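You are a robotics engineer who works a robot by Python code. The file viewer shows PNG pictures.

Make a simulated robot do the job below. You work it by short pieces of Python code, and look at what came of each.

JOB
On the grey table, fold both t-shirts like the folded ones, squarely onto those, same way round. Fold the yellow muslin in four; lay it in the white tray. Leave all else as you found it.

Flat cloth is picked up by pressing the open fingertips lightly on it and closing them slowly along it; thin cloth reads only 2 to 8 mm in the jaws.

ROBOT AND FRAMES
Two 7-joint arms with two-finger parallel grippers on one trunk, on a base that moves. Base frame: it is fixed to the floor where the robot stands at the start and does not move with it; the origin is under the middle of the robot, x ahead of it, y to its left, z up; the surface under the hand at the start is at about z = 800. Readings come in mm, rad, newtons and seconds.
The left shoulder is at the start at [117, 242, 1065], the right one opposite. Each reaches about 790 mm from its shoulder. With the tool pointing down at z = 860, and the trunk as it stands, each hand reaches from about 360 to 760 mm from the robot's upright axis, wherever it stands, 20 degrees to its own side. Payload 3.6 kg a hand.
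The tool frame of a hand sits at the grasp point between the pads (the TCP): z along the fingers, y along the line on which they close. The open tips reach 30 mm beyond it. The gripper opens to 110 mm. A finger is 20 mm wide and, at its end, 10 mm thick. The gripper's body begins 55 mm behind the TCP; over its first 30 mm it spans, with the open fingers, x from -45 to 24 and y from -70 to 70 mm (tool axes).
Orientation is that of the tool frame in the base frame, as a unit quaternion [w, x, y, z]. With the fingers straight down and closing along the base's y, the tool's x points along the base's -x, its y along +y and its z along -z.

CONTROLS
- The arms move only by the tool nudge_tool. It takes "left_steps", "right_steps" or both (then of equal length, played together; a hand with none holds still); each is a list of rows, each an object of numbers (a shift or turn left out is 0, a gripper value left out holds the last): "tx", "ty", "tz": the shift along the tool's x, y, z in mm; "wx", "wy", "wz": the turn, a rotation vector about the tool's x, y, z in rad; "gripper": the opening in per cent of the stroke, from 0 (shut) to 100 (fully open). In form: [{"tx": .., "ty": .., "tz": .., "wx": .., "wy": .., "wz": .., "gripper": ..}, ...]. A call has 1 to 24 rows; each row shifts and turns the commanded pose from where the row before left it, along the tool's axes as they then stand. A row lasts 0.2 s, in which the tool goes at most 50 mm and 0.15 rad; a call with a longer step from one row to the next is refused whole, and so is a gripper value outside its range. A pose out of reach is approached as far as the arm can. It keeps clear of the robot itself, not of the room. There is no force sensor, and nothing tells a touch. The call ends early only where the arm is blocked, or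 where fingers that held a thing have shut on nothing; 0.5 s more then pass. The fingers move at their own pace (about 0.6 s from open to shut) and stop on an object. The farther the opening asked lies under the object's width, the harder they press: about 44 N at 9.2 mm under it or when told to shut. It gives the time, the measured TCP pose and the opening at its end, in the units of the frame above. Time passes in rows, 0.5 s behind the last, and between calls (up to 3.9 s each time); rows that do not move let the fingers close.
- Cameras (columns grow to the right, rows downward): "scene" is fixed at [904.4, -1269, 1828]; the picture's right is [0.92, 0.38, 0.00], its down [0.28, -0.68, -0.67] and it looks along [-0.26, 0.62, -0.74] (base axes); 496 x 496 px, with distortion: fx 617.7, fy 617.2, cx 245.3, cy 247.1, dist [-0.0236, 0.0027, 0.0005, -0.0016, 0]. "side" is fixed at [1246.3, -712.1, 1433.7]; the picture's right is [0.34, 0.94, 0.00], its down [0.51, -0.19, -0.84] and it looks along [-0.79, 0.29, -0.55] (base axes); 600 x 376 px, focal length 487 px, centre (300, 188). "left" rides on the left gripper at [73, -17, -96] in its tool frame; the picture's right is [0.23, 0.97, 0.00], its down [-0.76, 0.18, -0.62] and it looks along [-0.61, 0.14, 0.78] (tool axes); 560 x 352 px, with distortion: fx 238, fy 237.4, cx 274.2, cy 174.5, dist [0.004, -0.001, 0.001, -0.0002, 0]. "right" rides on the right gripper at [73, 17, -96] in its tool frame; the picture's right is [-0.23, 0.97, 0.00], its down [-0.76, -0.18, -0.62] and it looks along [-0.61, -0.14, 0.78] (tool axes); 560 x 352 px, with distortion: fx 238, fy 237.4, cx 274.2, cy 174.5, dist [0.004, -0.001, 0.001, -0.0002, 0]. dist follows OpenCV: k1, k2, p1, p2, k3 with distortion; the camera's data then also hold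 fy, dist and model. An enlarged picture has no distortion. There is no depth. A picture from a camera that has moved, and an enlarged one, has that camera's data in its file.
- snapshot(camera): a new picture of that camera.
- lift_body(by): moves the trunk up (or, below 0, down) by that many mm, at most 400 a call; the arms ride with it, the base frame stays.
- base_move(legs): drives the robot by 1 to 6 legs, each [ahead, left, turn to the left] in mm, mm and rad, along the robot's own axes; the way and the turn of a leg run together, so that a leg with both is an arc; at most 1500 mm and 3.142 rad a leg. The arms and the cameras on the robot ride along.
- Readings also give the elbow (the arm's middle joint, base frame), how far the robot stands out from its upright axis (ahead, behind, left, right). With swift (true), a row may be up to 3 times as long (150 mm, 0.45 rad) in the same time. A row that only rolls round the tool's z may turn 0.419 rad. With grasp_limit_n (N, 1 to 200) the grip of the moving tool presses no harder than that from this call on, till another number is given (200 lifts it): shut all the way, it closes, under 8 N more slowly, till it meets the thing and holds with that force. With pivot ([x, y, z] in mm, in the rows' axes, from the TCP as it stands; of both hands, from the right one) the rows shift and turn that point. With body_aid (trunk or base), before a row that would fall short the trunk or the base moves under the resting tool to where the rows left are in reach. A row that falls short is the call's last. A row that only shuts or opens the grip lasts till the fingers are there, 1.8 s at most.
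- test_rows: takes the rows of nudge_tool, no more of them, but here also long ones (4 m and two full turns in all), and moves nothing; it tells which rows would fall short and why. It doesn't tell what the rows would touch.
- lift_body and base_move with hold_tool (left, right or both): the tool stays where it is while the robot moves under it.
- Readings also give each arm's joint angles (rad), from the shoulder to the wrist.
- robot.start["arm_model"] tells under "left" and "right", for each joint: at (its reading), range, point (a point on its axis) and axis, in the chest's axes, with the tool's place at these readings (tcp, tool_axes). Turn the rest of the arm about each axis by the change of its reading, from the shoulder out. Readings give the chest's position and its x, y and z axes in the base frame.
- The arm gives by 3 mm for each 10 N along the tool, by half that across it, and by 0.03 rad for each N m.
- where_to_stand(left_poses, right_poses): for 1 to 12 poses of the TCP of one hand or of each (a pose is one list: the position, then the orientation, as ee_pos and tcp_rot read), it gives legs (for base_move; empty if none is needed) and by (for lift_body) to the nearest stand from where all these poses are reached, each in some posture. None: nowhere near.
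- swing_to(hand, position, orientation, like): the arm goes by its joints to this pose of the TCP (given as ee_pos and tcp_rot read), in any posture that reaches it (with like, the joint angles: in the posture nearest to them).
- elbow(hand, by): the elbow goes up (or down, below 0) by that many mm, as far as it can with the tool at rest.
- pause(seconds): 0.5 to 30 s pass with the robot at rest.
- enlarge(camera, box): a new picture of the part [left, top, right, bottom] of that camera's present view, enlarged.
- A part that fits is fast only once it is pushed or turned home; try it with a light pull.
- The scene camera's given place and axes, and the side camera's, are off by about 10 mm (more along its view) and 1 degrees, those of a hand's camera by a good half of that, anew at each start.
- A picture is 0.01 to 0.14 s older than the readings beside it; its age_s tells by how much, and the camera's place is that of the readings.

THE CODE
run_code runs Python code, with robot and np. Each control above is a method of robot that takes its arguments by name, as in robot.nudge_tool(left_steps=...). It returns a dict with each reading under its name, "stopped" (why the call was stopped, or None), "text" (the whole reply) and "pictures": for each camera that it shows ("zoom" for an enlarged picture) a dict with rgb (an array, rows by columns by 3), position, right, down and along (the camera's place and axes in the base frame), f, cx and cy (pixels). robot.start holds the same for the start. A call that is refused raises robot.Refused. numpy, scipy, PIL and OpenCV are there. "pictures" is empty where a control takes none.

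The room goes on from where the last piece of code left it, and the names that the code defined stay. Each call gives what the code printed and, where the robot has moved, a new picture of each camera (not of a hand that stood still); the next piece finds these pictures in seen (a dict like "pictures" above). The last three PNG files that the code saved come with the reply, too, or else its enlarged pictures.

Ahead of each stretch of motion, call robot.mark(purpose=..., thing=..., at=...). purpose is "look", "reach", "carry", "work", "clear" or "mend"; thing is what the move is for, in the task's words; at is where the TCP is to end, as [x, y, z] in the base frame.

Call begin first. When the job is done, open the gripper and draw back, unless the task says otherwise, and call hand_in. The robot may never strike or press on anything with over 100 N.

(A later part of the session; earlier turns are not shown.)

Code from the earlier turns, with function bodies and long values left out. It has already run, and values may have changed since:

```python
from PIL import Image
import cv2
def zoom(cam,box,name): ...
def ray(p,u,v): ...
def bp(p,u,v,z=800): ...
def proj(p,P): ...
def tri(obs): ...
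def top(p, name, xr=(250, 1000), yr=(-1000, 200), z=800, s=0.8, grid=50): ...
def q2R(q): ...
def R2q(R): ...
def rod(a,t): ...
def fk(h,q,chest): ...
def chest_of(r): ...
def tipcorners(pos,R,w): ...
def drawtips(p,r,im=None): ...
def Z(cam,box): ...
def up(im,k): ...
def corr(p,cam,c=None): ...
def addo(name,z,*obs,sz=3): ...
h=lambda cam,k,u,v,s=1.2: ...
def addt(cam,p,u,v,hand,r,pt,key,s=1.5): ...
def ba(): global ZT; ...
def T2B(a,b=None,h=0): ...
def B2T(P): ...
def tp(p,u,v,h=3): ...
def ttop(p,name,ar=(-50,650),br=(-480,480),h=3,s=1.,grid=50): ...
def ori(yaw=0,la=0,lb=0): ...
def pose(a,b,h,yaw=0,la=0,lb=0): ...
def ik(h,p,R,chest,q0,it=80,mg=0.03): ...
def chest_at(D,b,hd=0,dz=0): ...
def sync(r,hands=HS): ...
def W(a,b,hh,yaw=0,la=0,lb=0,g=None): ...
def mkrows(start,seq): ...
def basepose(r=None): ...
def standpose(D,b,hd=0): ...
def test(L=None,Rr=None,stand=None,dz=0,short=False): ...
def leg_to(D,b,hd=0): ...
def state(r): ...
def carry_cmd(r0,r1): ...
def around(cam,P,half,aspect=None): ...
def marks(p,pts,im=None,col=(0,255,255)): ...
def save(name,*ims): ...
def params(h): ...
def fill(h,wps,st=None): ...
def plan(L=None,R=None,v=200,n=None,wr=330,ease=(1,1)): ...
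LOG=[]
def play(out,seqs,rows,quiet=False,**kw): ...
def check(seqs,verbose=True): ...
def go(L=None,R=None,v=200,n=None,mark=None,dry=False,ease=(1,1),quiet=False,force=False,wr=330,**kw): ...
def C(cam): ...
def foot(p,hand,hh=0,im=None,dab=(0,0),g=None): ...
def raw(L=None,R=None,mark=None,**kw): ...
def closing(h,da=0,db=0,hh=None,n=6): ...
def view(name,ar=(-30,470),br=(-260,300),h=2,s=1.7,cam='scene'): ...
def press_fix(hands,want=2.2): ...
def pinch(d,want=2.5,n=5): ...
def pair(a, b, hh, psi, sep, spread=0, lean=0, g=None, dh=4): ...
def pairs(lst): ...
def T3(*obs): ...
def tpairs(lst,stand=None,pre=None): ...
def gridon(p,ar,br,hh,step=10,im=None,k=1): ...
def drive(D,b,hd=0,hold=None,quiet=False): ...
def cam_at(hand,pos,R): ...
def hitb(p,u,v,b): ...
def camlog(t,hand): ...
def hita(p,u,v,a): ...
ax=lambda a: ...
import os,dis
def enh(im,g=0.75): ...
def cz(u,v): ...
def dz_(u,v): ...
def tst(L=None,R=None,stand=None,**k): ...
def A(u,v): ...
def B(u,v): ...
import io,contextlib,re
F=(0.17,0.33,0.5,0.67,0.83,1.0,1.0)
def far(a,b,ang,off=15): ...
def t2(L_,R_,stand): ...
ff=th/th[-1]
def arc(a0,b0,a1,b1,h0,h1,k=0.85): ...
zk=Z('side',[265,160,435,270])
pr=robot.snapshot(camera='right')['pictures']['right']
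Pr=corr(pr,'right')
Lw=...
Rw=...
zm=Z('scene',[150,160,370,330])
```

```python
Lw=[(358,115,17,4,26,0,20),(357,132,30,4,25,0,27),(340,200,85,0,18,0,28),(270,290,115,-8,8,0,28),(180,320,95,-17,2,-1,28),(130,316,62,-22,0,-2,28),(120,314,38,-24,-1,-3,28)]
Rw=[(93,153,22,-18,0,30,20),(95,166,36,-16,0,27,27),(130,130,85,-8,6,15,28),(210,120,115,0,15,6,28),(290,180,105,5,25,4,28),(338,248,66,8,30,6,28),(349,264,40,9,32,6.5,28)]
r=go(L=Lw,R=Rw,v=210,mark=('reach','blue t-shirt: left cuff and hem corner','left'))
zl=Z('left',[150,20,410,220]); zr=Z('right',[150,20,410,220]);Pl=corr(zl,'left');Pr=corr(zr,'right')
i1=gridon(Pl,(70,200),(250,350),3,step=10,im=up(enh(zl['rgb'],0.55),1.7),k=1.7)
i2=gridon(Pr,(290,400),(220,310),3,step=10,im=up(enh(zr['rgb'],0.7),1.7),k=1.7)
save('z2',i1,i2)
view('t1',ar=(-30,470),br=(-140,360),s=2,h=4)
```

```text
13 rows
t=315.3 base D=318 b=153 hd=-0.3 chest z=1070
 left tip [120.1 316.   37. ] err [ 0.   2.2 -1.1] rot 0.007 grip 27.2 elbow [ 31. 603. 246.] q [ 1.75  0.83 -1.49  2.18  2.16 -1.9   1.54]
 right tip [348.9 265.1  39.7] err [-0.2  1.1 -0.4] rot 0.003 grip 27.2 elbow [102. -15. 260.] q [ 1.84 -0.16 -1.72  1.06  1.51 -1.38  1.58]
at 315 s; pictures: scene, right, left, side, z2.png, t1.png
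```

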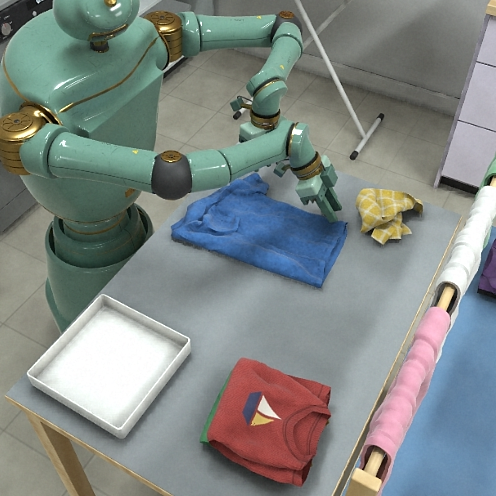

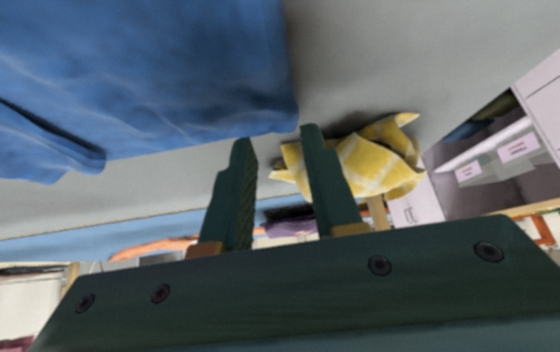

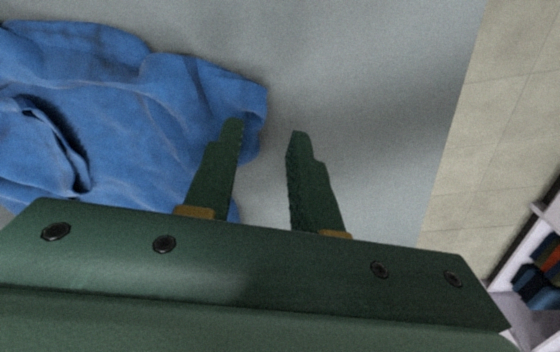

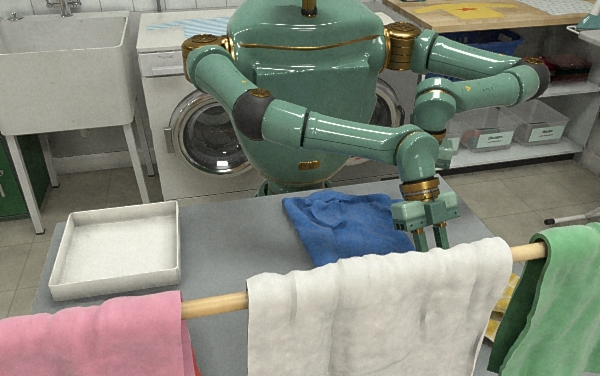

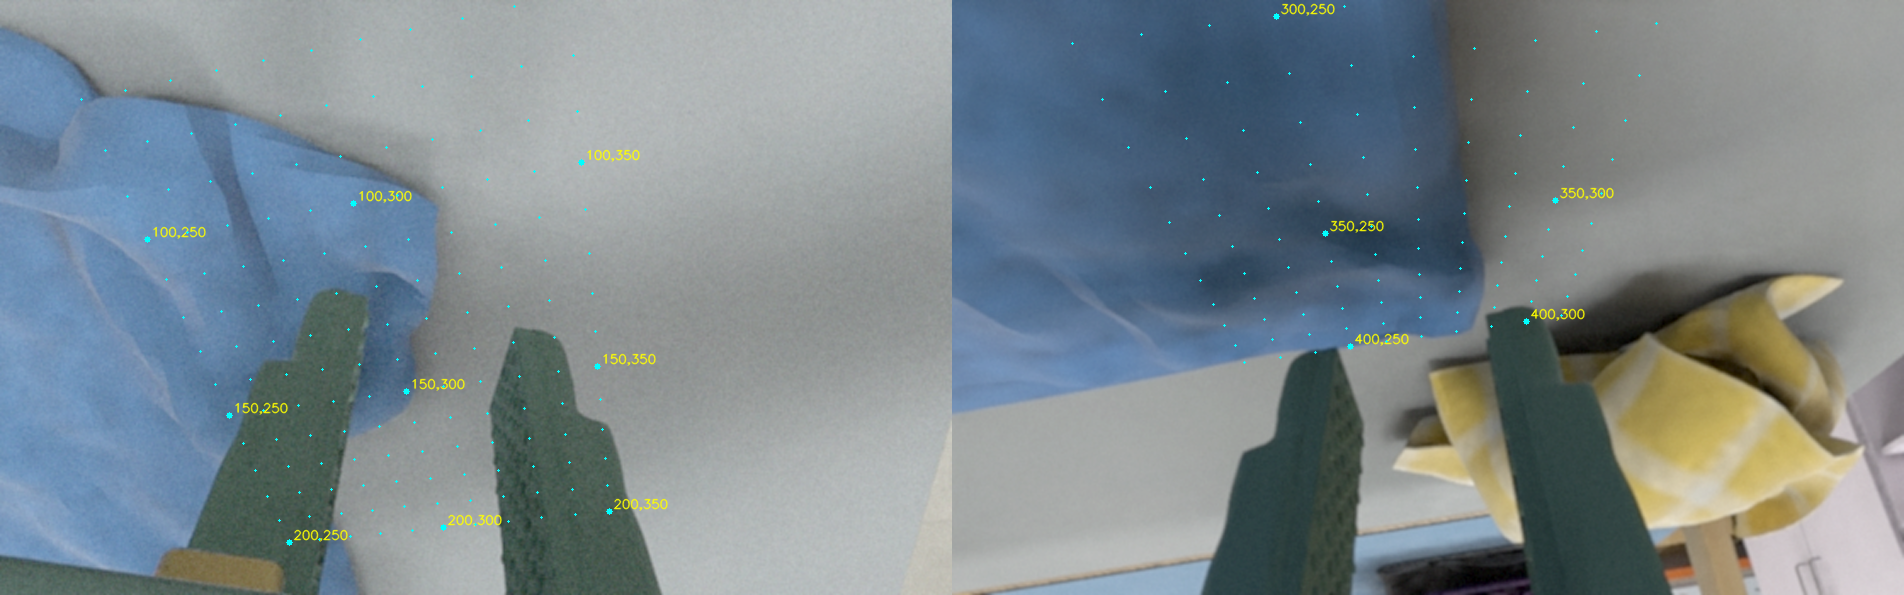

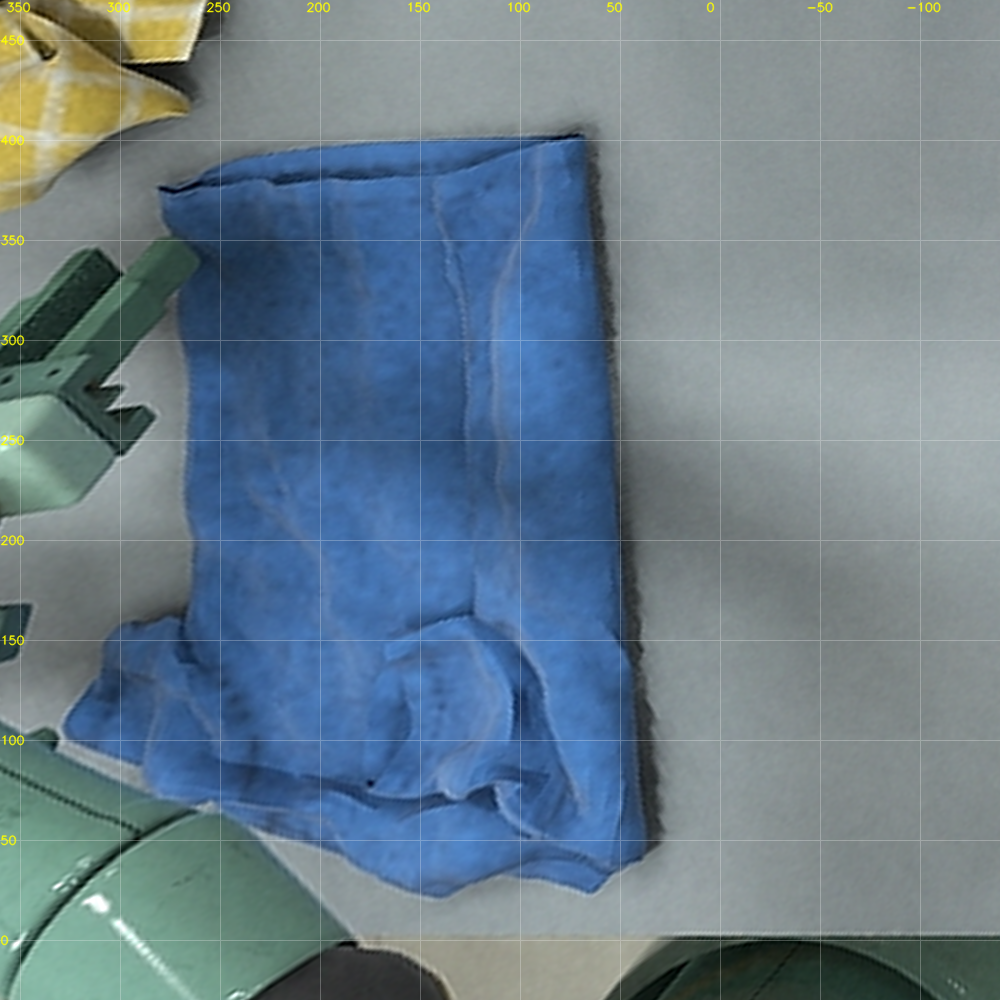

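```python
Lw=[(117,308,18,-21,-1,-3,28),(115.5,304,-2.5,-20,-1,-3,28)]; Rw=[(350,269,24,9,32,6,28),(351,271,6,9,32,6,28)]
r=go(L=Lw,R=Rw,v=80,mark=('reach','blue t-shirt: left cuff and hem corner','left'))
zl=Z('left',[170,40,390,200]); zr=Z('right',[170,40,390,200])
save('z2',up(enh(zl['rgb'],0.55),1.6),up(enh(zr['rgb'],0.7),1.6))
```

```text
5 rows
t=316.6 base D=318 b=153 hd=-0.3 chest z=1071
 left tip [114.9 305.6  -1.3] err [-0.8  1.7  1.2] rot 0.008 grip 27.2 elbow [ 35. 595. 224.] q [ 1.66  0.8  -1.53  2.18  2.01 -1.83  1.61]
 right tip [350.1 271.5  11.8] err [-1.2  0.5  5.6] rot 0.011 grip 27.6 elbow [ 97.  -1. 242.] q [ 1.78 -0.2  -1.74  0.98  1.44 -1.33  1.56]
at 317 s; pictures: scene, right, left, side, z2.png
```

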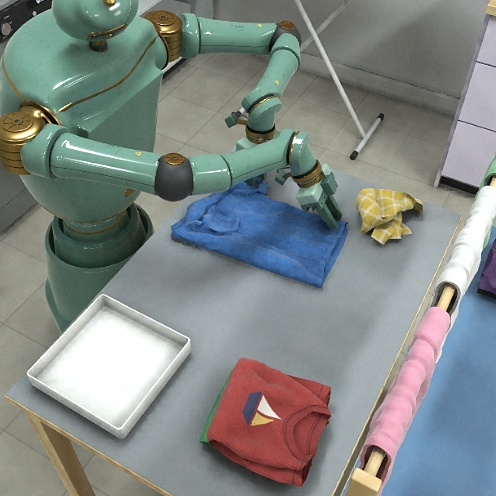

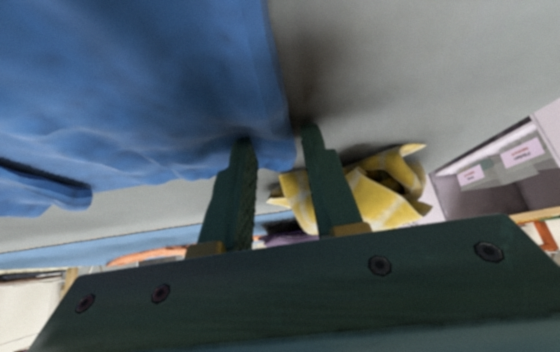

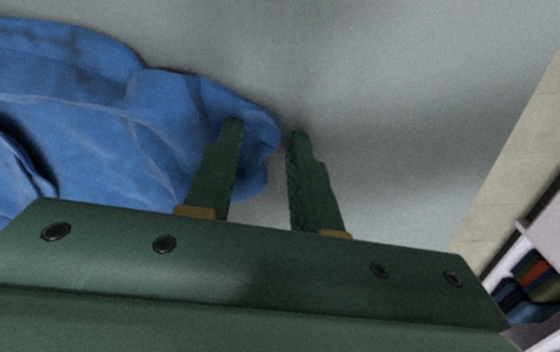

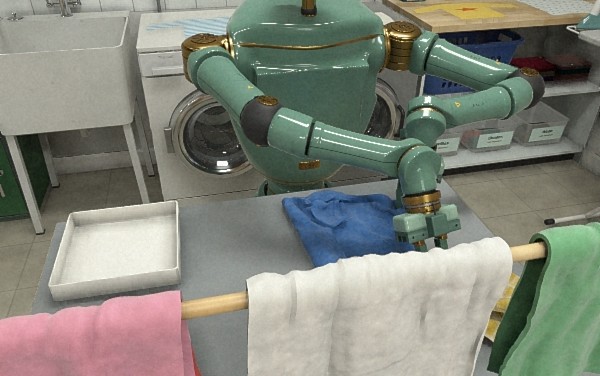

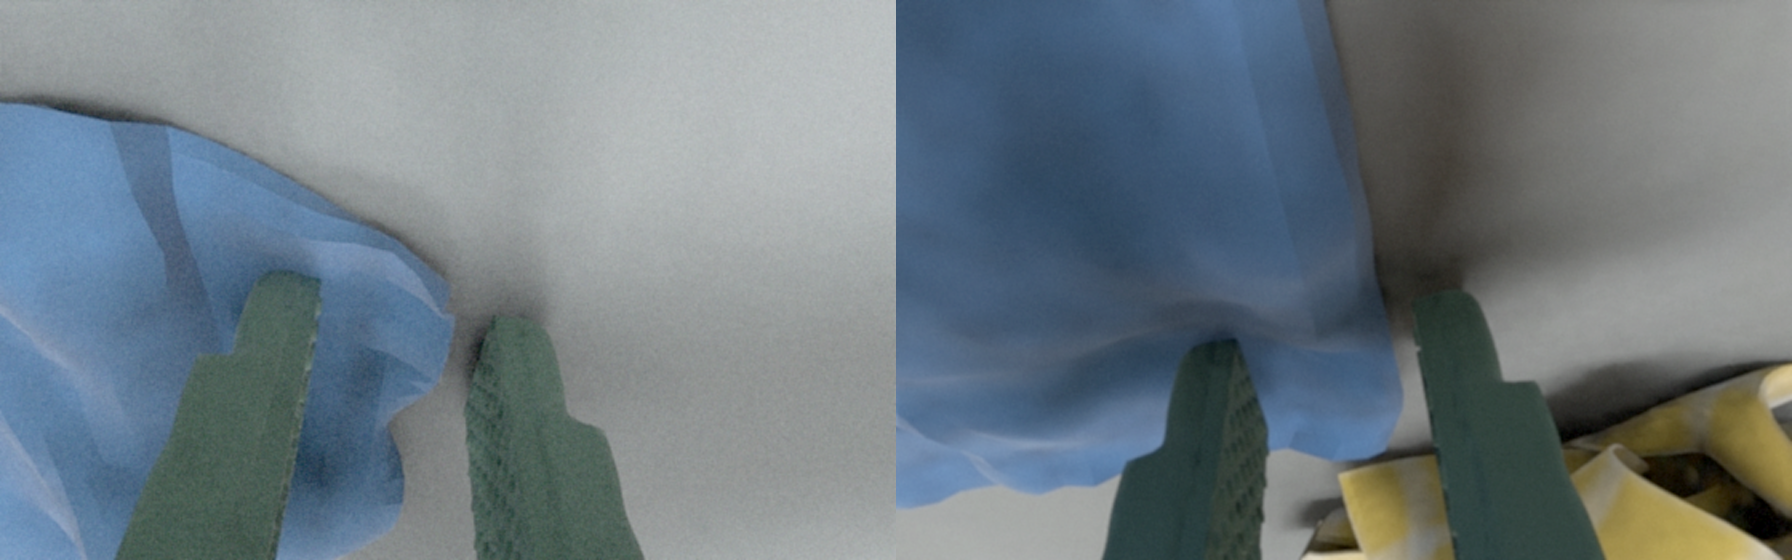

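```python
r=raw(L=[(115.5-3*f,304-8*f,-3.7,-20,-1,-3,28*(1-f)) for f in F],R=[(351+1.5*f,271-10*f,9,9,32,6,28*(1-f)) for f in F],mark=('reach','blue t-shirt: left cuff and hem corner','left'))
La,Lb,Lh=arc(112.5,296,126,106,-1,30,0.8); Ra,Rb,Rh=arc(352.5,261,358,193,11,27,0.8)
Lw=[(La[i],Lb[i],Lh[i],-20+48*ff[i],0,-3-27*ff[i],0) for i in range(7)]
Rw=[(Ra[i],Rb[i],Rh[i],9-4*ff[i],32-5*ff[i],6-6*ff[i],0) for i in range(7)]
if min(r['left_gripper_width'],r['right_gripper_width'])>1:
    r=go(L=Lw,R=Rw,v=120,mark=('work','blue t-shirt: fold the left side over','left'))
zm=Z('scene',[150,160,370,330]); save('z1',up(enh(zm['rgb'],0.7),2.2))
pl=robot.snapshot(camera='left')['pictures']['left'];pr=robot.snapshot(camera='right')['pictures']['right']
save('z2',gridon(corr(pl,'left'),(0,300),(30,260),5,step=10,im=up(enh(pl['rgb'],0.55),1.75),k=1.75),gridon(corr(pr,'right'),(250,410),(50,260),5,step=10,im=up(enh(pr['rgb'],0.7),1.75),k=1.75))
view('t1',ar=(-30,470),br=(-140,360),s=2,h=4)
```

```text
7 rows
t=318.0 base D=318 b=153 hd=-0.3 chest z=1070
 left tip [112.8 299.   -0.6] err [0.2 3.1 3. ] rot 0.005 grip 2.4 elbow [ 39. 590. 224.] q [ 1.67  0.78 -1.53  2.18  2.02 -1.83  1.63]
 right tip [351.1 264.2  11.9] err [-1.6  3.   2.8] rot 0.010 grip 3.2 elbow [100. -12. 242.] q [ 1.78 -0.16 -1.74  1.02  1.44 -1.33  1.57]
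16 rows
t=321.7 base D=318 b=153 hd=-0.3 chest z=1070
 left tip [126.  106.9  29.5] err [-0.1  0.9 -0.5] rot 0.003 grip 2.4 elbow [ 85. 503. 198.] q [ 1.6   0.46 -1.45  2.01  1.77 -1.36  2.4 ]
 right tip [357.5 194.   26.9] err [-0.6  0.9 -0.1] rot 0.004 grip 2.8 elbow [109. -53. 260.] q [ 1.84 -0.03 -1.72  1.11  1.61 -1.48  1.58]
at 323 s; pictures: scene, right, left, side, z1.png, z2.png, t1.png
```

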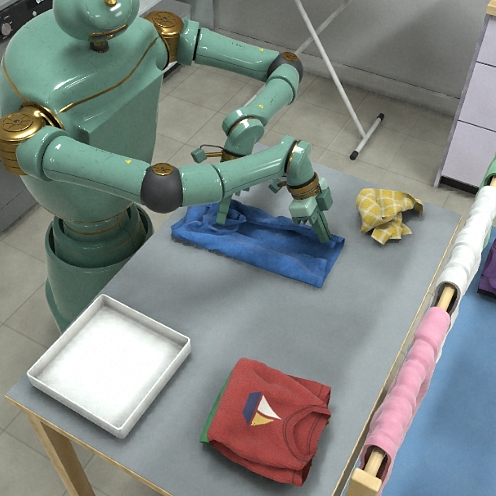

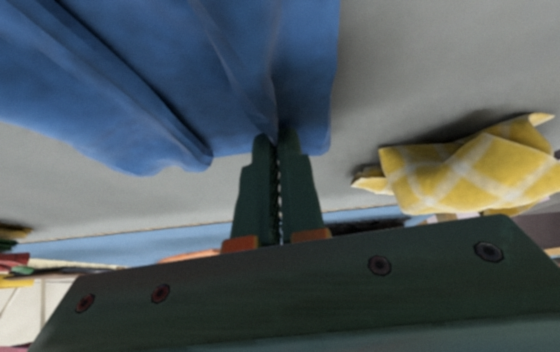

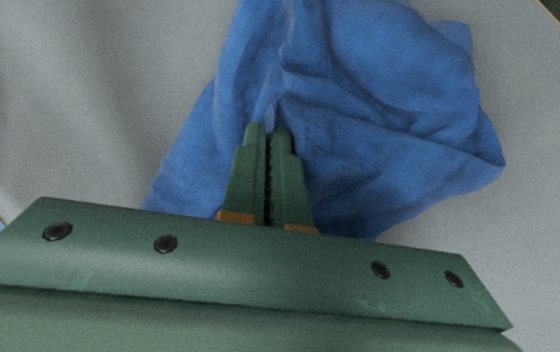

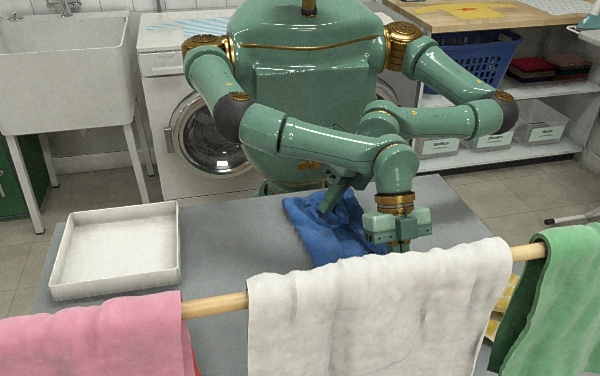

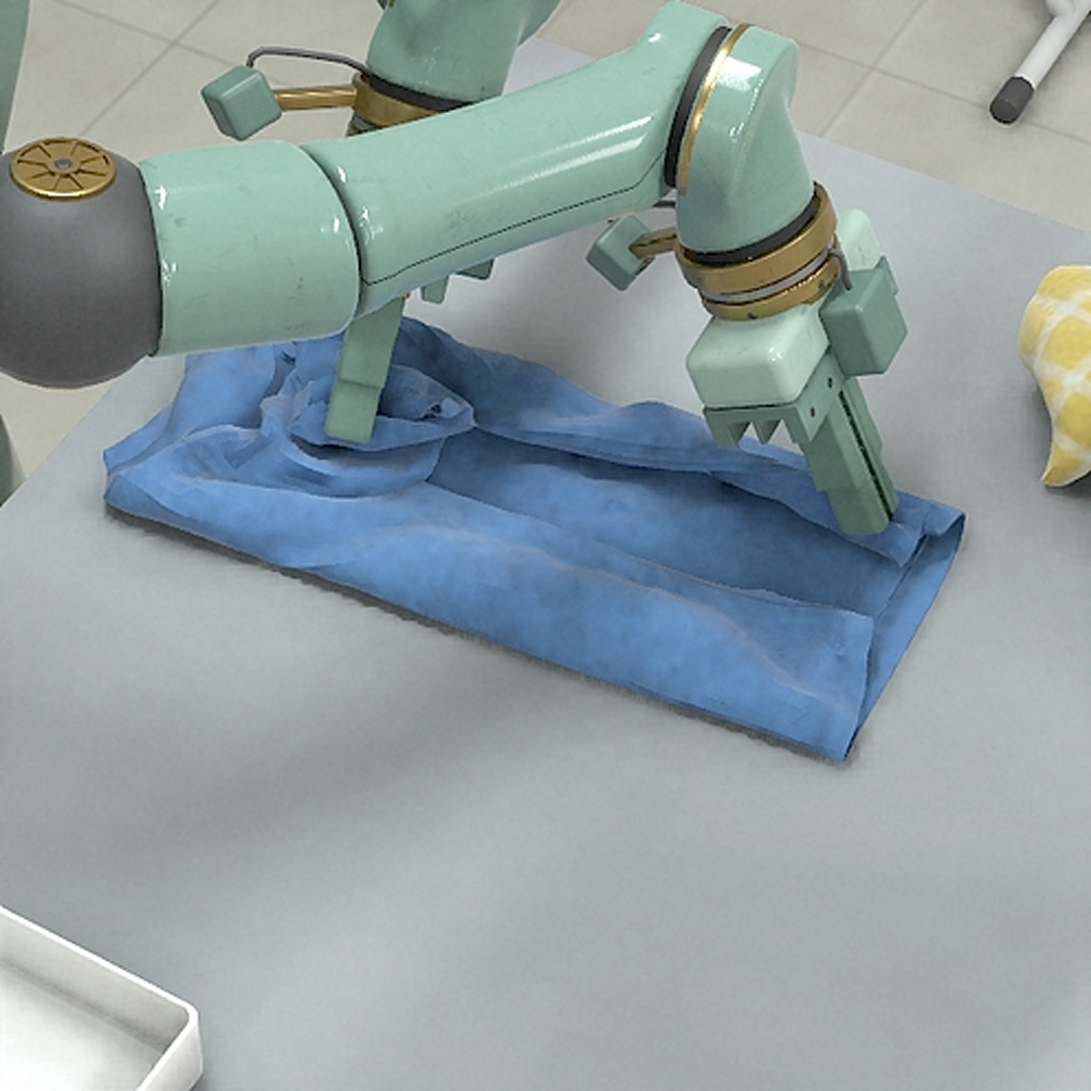

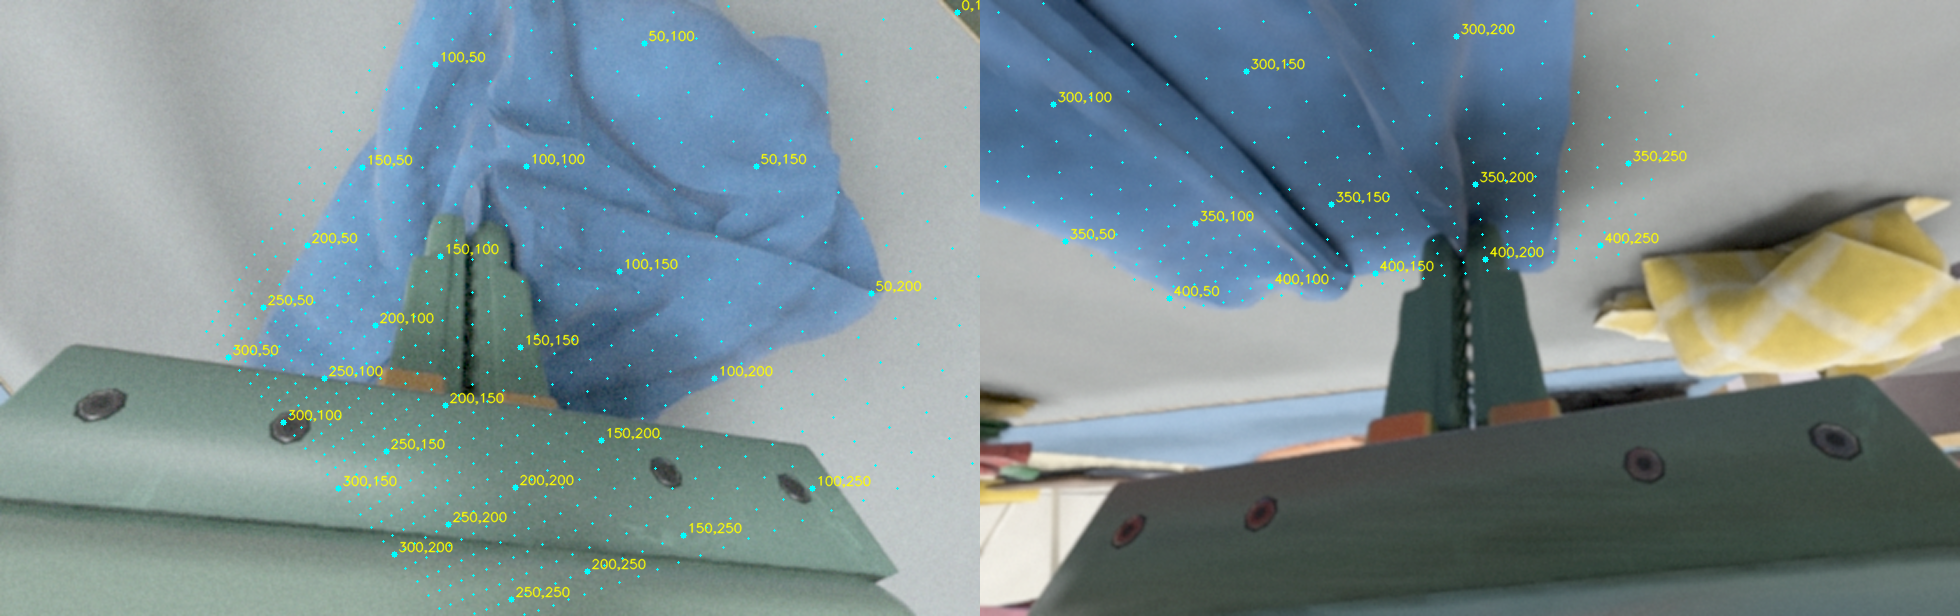

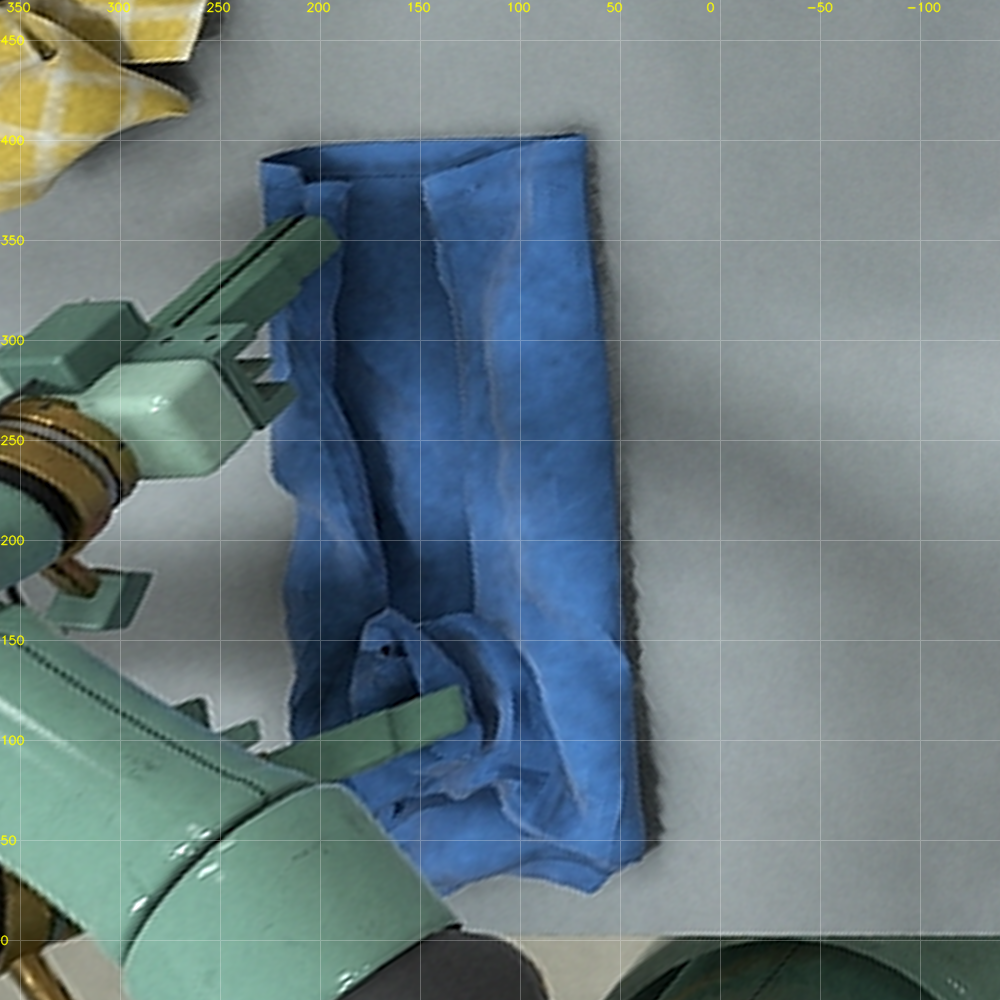

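```python
def PP(a,b,h,psi,sep,la,g,sp=0):
    c,s=np.cos(np.radians(psi)),np.sin(np.radians(psi))
    return ((a-s*sep/2,b+c*sep/2,h,-90+psi,la*c+sp*s,la*s-sp*c,g),(a+s*sep/2,b-c*sep/2,h+4.5,90+psi,la*c-sp*s,la*s+sp*c,g))
def PL(lst):
    x=[PP(*w) for w in lst]; return [w[0] for w in x],[w[1] for w in x]
for D_ in (300,285,270,255):
  for la in (0,-4,-7):
    L_,R_=PL([(300,140,70,4,130,0,35),(387,147,40,4,104,la,35),(387,147,2,4,104,la,35)])
    print(D_,'hem',la,t2(L_,R_,(D_,130,2))[:110])
  for la in (6,10):
    L_,R_=PL([(150,125,90,4,130,0,35),(35,115,40,4,102,la,35),(35,115,2,4,102,la,35)])
    print(D_,'col',la,t2(L_,R_,(D_,130,2))[:110])
```

```text
300 hem 0 every row is in reach
300 hem -4 left hand would fall short: row 2, 3 (row 2: the arm is stretched; short by 11.0 mm and 0.017 rad; the last po
300 hem -7 left hand would fall short: row 2, 3 (row 2: the arm is stretched; short by 20.0 mm and 0.017 rad; the last po
300 col 6 every row is in reach
300 col 10 every row is in reach
285 hem 0 every row is in reach
285 hem -4 every row is in reach
285 hem -7 left hand would fall short: row 2, 3 (row 2: the arm is stretched; short by 7.0 mm and 0.017 rad; the last pos
285 col 6 every row is in reach
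285 col 10 right hand would fall short: row 2, 3 (row 2: joint 4 at its end (1 is at the shoulder); short by 12.0 mm and 
270 hem 0 every row is in reach
270 hem -4 every row is in reach
270 hem -7 every row is in reach
270 col 6 right hand would fall short: row 2, 3 (row 2: joint 4 at its end (1 is at the shoulder); short by 12.0 mm and 
270 col 10 left hand would fall short: row 2, 3 (row 2: the arm would meet the robot's body; short by 10.0 mm and 0.017 r
255 hem 0 every row is in reach
255 hem -4 every row is in reach
255 hem -7 every row is in reach
255 col 6 left hand would fall short: row 2, 3 (row 2: the arm would meet the robot's body; short by 16.0 mm and 0.017 r
255 col 10 left hand would fall short: row 2, 3 (row 2: the arm would meet the robot's body; short by 25.0 mm and 0.035 r
at 328 s; pictures: scene, side
```

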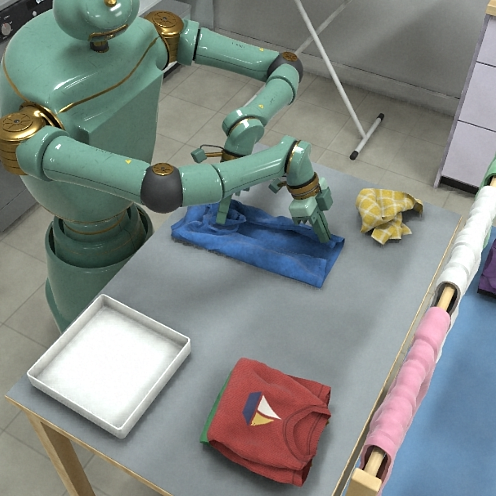

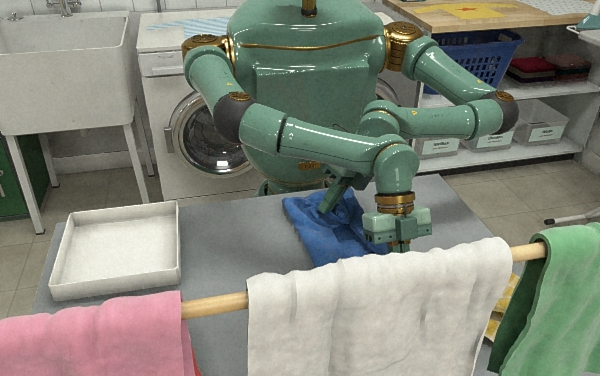

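```python
Lw=[(127,96,29,28,0,-30,20),(128,85,40,26,0,-27,28),(135,135,92,5,2,-16,30),(190,215,115,-35,5,-6,33),(275,238,108,-70,4,0,35),(340,231,85,-88,2,0,35)]
Rw=[(358,184,22,5,27,0,20),(357,167,27,6,26,0,28),(352,140,66,22,22,2,30),(345,120,95,50,14,3,33),(343,116,102,75,7,1,35),(345,121,89,92,2,0,35)]
r=go(L=Lw,R=Rw,v=190,mark=('reach','blue t-shirt hem','left'))
robot.mark(purpose='reach',thing='blue t-shirt hem',at=[float(x) for x in T2B(np.array([380,199,115.]))])
r=drive(285,125,2)
view('t1',ar=(-30,470),br=(-140,360),s=2,h=4)
zl=Z('left',[130,10,430,220]); zr=Z('right',[130,10,430,220]);Pl=corr(zl,'left');Pr=corr(zr,'right')
i1=gridon(Pl,(330,430),(130,250),3,step=10,im=up(enh(zl['rgb'],0.55),1.7),k=1.7)
i2=gridon(Pr,(330,430),(40,160),3,step=10,im=up(enh(zr['rgb'],0.7),1.7),k=1.7)
save('z2',i1,i2)
```

```text
21 rows
t=336.9 base D=318 b=153 hd=-0.3 chest z=1071
 left tip [340.6 232.1  83.4] err [ 0.6  1.1 -1.6] rot 0.002 grip 34.4 elbow [111. 408. 238.] q [ 1.72  0.14 -1.14  0.98  2.02 -2.28  0.06]
 right tip [344.5 122.4  88.3] err [-0.5  1.3 -0.7] rot 0.004 grip 34.0 elbow [108. -55. 279.] q [ 1.87 -0.03 -1.44  0.74  2.15 -2.03 -0.17]
t=338.3 base D=285 b=123 hd=2.3 chest z=1071
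 left tip [369.  232.4  83.8] err [0. 0. 0.] rot 0.000 grip 34.4 elbow [133. 399. 238.] q [ 1.72  0.14 -1.14  0.98  2.02 -2.28  0.06]
 right tip [377.8 122.9  88.6] err [0. 0. 0.] rot 0.000 grip 34.0 elbow [150. -65. 279.] q [ 1.87 -0.03 -1.44  0.74  2.15 -2.03 -0.17]
at 338 s; pictures: scene, right, left, side, t1.png, z2.png
```

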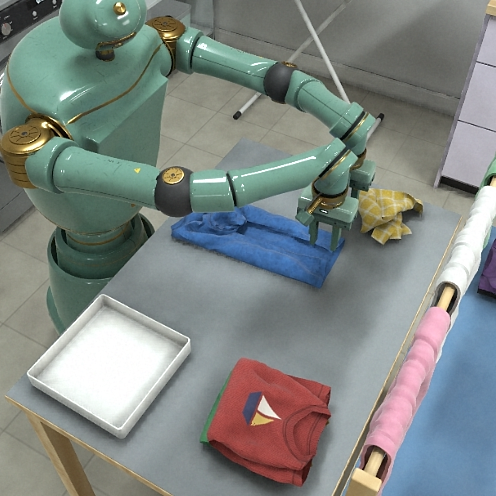

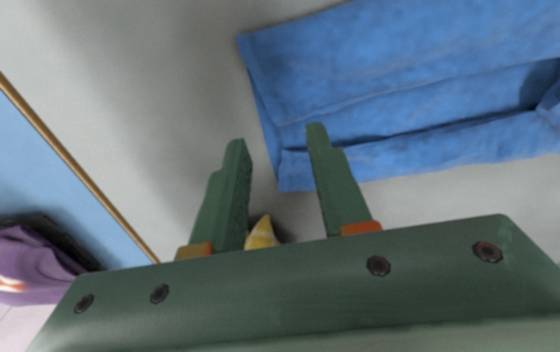

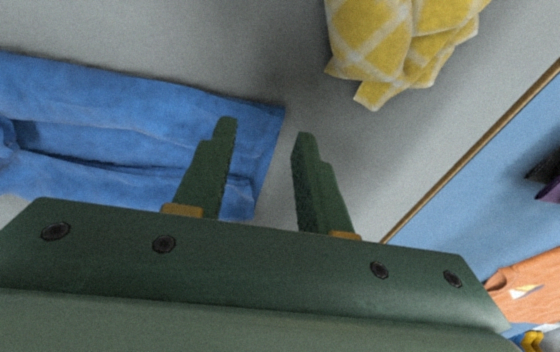

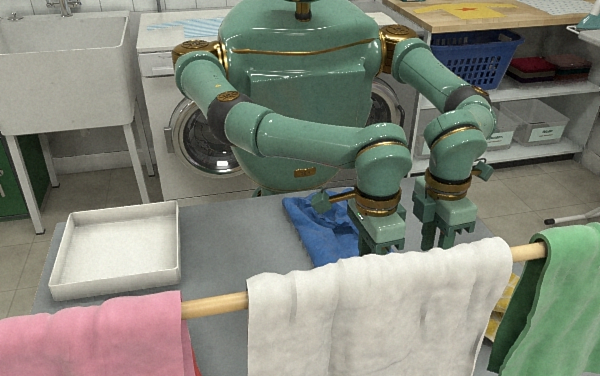

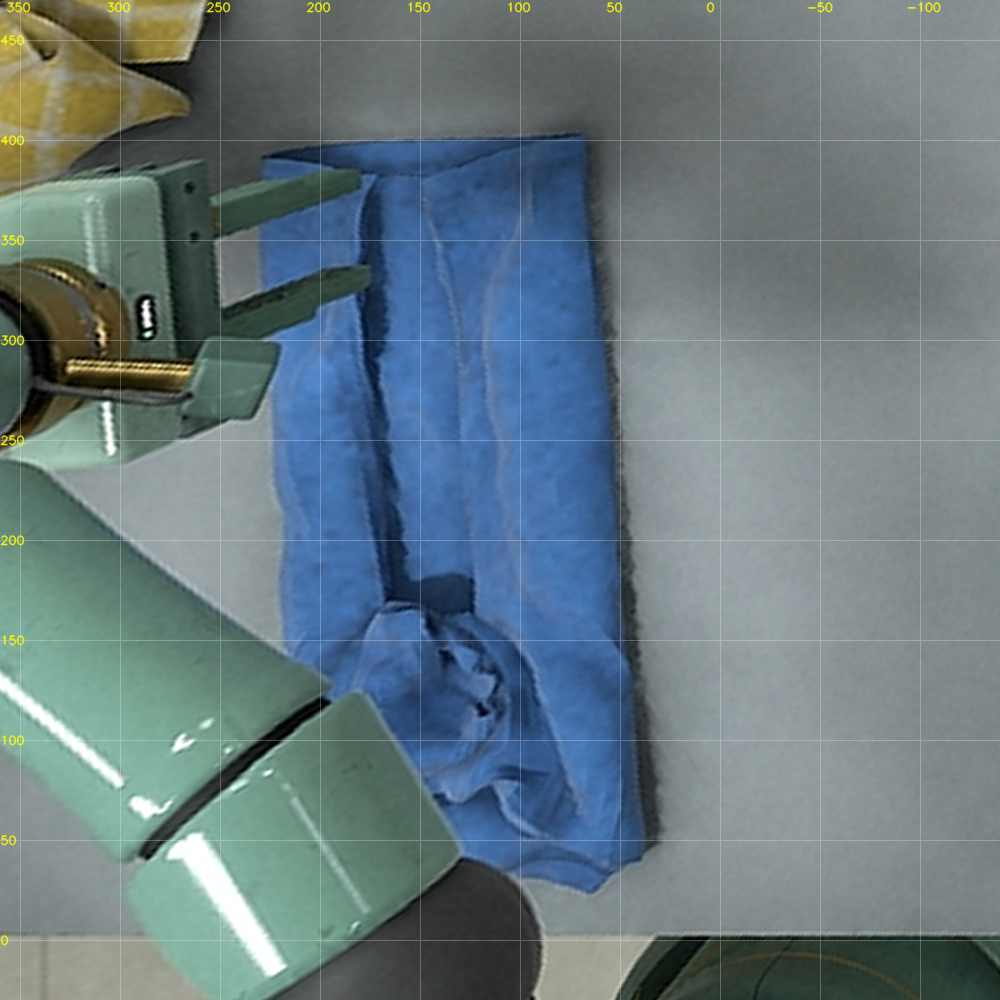

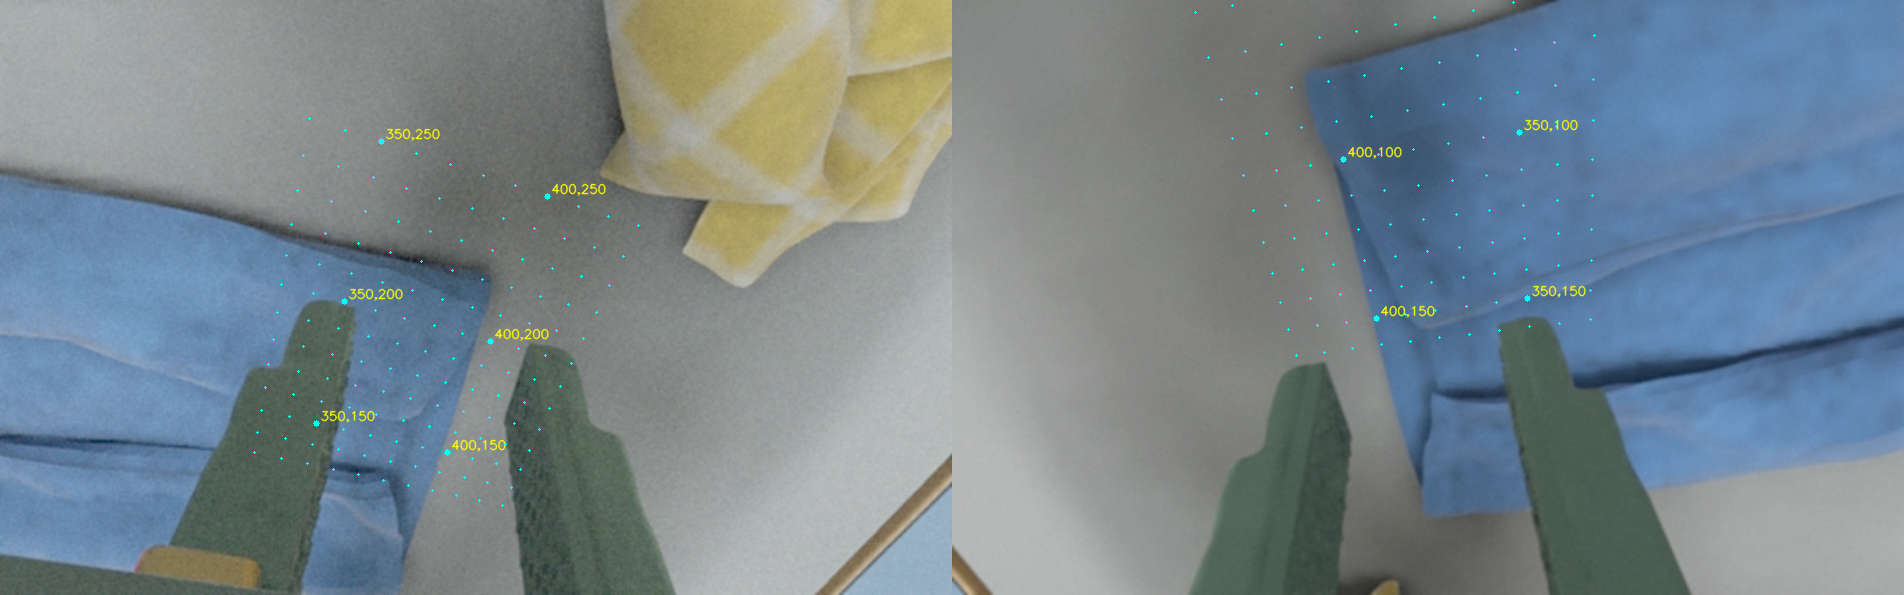

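```python
Lw=[(378,208,52,-87,-2,0,33),(382,198,20,-85.5,-4,-1,32),(382,198,-1.5,-85.5,-4,-1,32)]
Rw=[(386,103,57,93,-2,0,33),(390,96,25,94.5,-4,0.5,32),(390,96,4.5,94.5,-4,0.5,32)]
r=go(L=Lw,R=Rw,v=120,mark=('reach','blue t-shirt hem','left'))
zl=Z('left',[170,40,390,200]); zr=Z('right',[170,40,390,200])
save('z2',up(enh(zl['rgb'],0.55),1.6),up(enh(zr['rgb'],0.7),1.6))
```

```text
6 rows
t=339.7 base D=285 b=123 hd=2.3 chest z=1071
 left tip [381.4 198.4   1.8] err [-0.7  0.3  3.3] rot 0.004 grip 31.2 elbow [126. 302. 232.] q [ 1.69 -0.18 -1.12  0.35  1.78 -2.   -0.38]
 right tip [388.8  95.9   8.5] err [-1.2 -0.2  4. ] rot 0.003 grip 30.8 elbow [139. -19. 244.] q [ 1.75 -0.18 -1.41  0.29  2.05 -1.94 -0.52]
at 340 s; pictures: scene, right, left, side, z2.png
```

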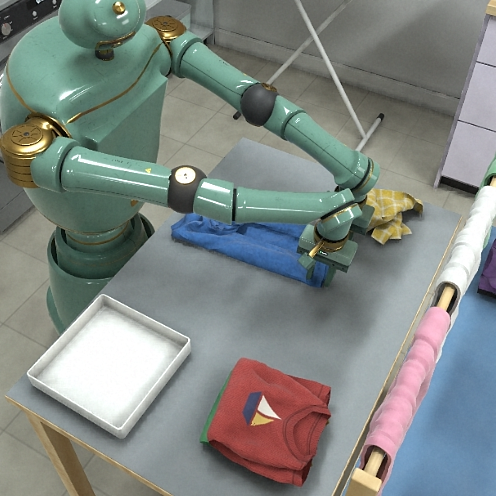

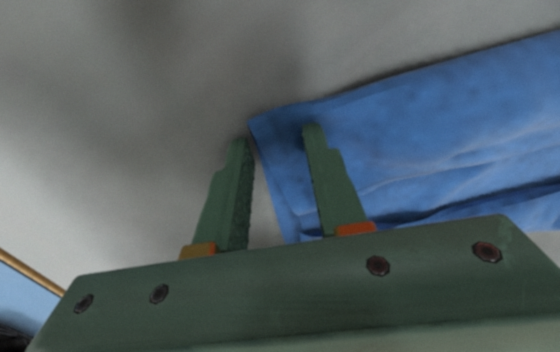

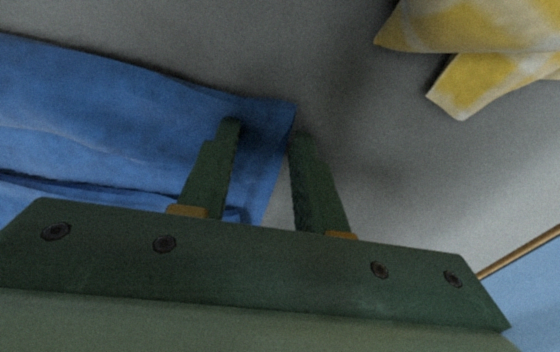

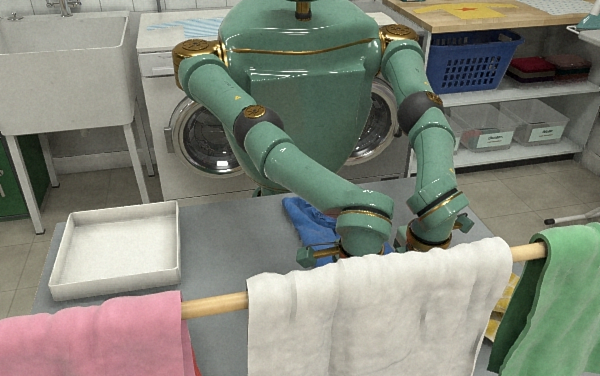

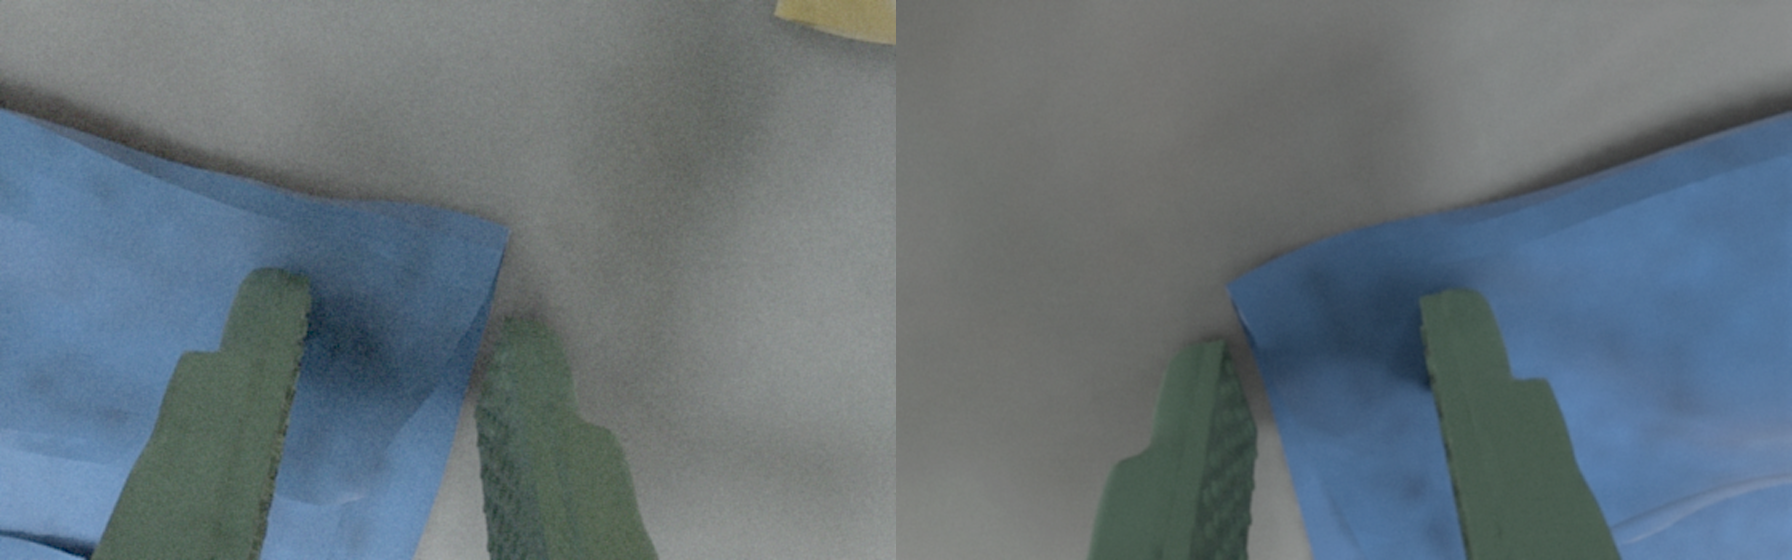

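```python
fs=sorted(f for f in os.listdir('pics') if f.endswith('scene.png'))
sel=fs[30:72]
ims=[np.array(Image.open('pics/'+f).convert('RGB').crop((90,130,430,496)).resize((255,275))) for f in sel]
for im,f in zip(ims,sel): cv2.putText(im,f[:3],(5,20),0,0.7,(255,255,0),2)
while len(ims)%7: ims.append(ims[0]*0)
save('t1',np.vstack([np.hstack(ims[i:i+7]) for i in range(0,len(ims),7)]))
for i,r_ in enumerate(LOG[:62]):
    if i<44: continue
    s=io.StringIO()
    with contextlib.redirect_stdout(s): state(r_)
    L_=s.getvalue().splitlines()
    print(i,L_[0][:34],*[re.sub(r'err.*grip','g',x).split('elbow')[0] for x in L_[1:3]])
```

```text
44 t=133.6 base D=214 b=20 hd=-0.0 ch  left tip [482.8  94.2   2.7] g 33.2   right tip [491.4 -37.3  11.2] g 32.8 
45 t=135.2 base D=214 b=20 hd=-0.0 ch  left tip [472.5  94.6   1.9] g 3.2   right tip [482.7 -37.1  10.5] g 3.2 
46 t=138.8 base D=214 b=20 hd=-0.0 ch  left tip [157.4  77.1  24.5] g 3.2   right tip [156.1 -48.8  28.2] g 3.2 
47 t=140.3 base D=214 b=20 hd=-0.0 ch  left tip [149.   89.4  22.1] g 3.2   right tip [147.4 -57.7  26.1] g 3.2 
48 t=141.9 base D=214 b=20 hd=-0.0 ch  left tip [113.7  82.3  45.1] g 15.2   right tip [113.  -51.1  49.1] g 15.2 
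49 t=143.5 base D=214 b=20 hd=-0.0 ch  left tip [181.9  52.8   7.9] g 0.0   right tip [175.1 -51.   15.5] g 0.0 
50 t=145.7 base D=214 b=20 hd=-0.0 ch  left tip [109.3  62.   30.6] g 0.0   right tip [108.9 -45.3  34. ] g 0.0 
51 t=147.8 base D=214 b=20 hd=-0.0 ch  left tip [257.7  78.5   9.9] g 0.0   right tip [261.  -37.6  14.7] g 0.0 
52 t=149.2 base D=214 b=20 hd=-0.0 ch  left tip [287.5  77.5   9. ] g 0.0   right tip [290.7 -38.2  14.2] g 0.0 
53 t=151.1 base D=214 b=20 hd=-0.0 ch  left tip [135.6  72.2  45.6] g 46.4   right tip [135.1 -44.7  49.9] g 46.4 
54 t=153.0 base D=214 b=20 hd=-0.0 ch  left tip [134.4  69.7   3. ] g 51.6   right tip [128.6 -44.5   7.1] g 52.4 
55 t=154.9 base D=214 b=20 hd=-0.0 ch  left tip [154.   68.9   2.2] g 6.4   right tip [148.3 -44.7   6.4] g 6.4 
56 t=156.9 base D=214 b=20 hd=-0.0 ch  left tip [194.7  69.4  89.7] g 4.8   right tip [191.1 -44.8  94.6] g 6.4 
57 t=159.2 base D=214 b=20 hd=-0.0 ch  left tip [331.4  61.3 221.4] g 4.8   right tip [336.7 -51.8 226. ] g 6.4 
58 t=166.8 base D=216 b=-253 hd=4.0 c  left tip [ 505.4 -212.4   53.1] g 4.8   right tip [ 518.5 -324.4   55.9] g 6.4 
59 t=169.4 base D=216 b=-253 hd=4.0 c  left tip [ 433.3 -216.3  147.1] g 4.8   right tip [ 446.6 -328.5  150.3] g 6.4 
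60 t=174.0 base D=216 b=-253 hd=4.0 c  left tip [ 495.5 -204.6   54.9] g 4.8   right tip [ 506.7 -317.7   58. ] g 6.4 
61 t=176.6 base D=216 b=-253 hd=4.0 c  left tip [ 548.2 -204.5   68.9] g 16.0   right tip [ 559.3 -315.8   79.8] g 16.4
at 340 s; pictures: t1.png
```

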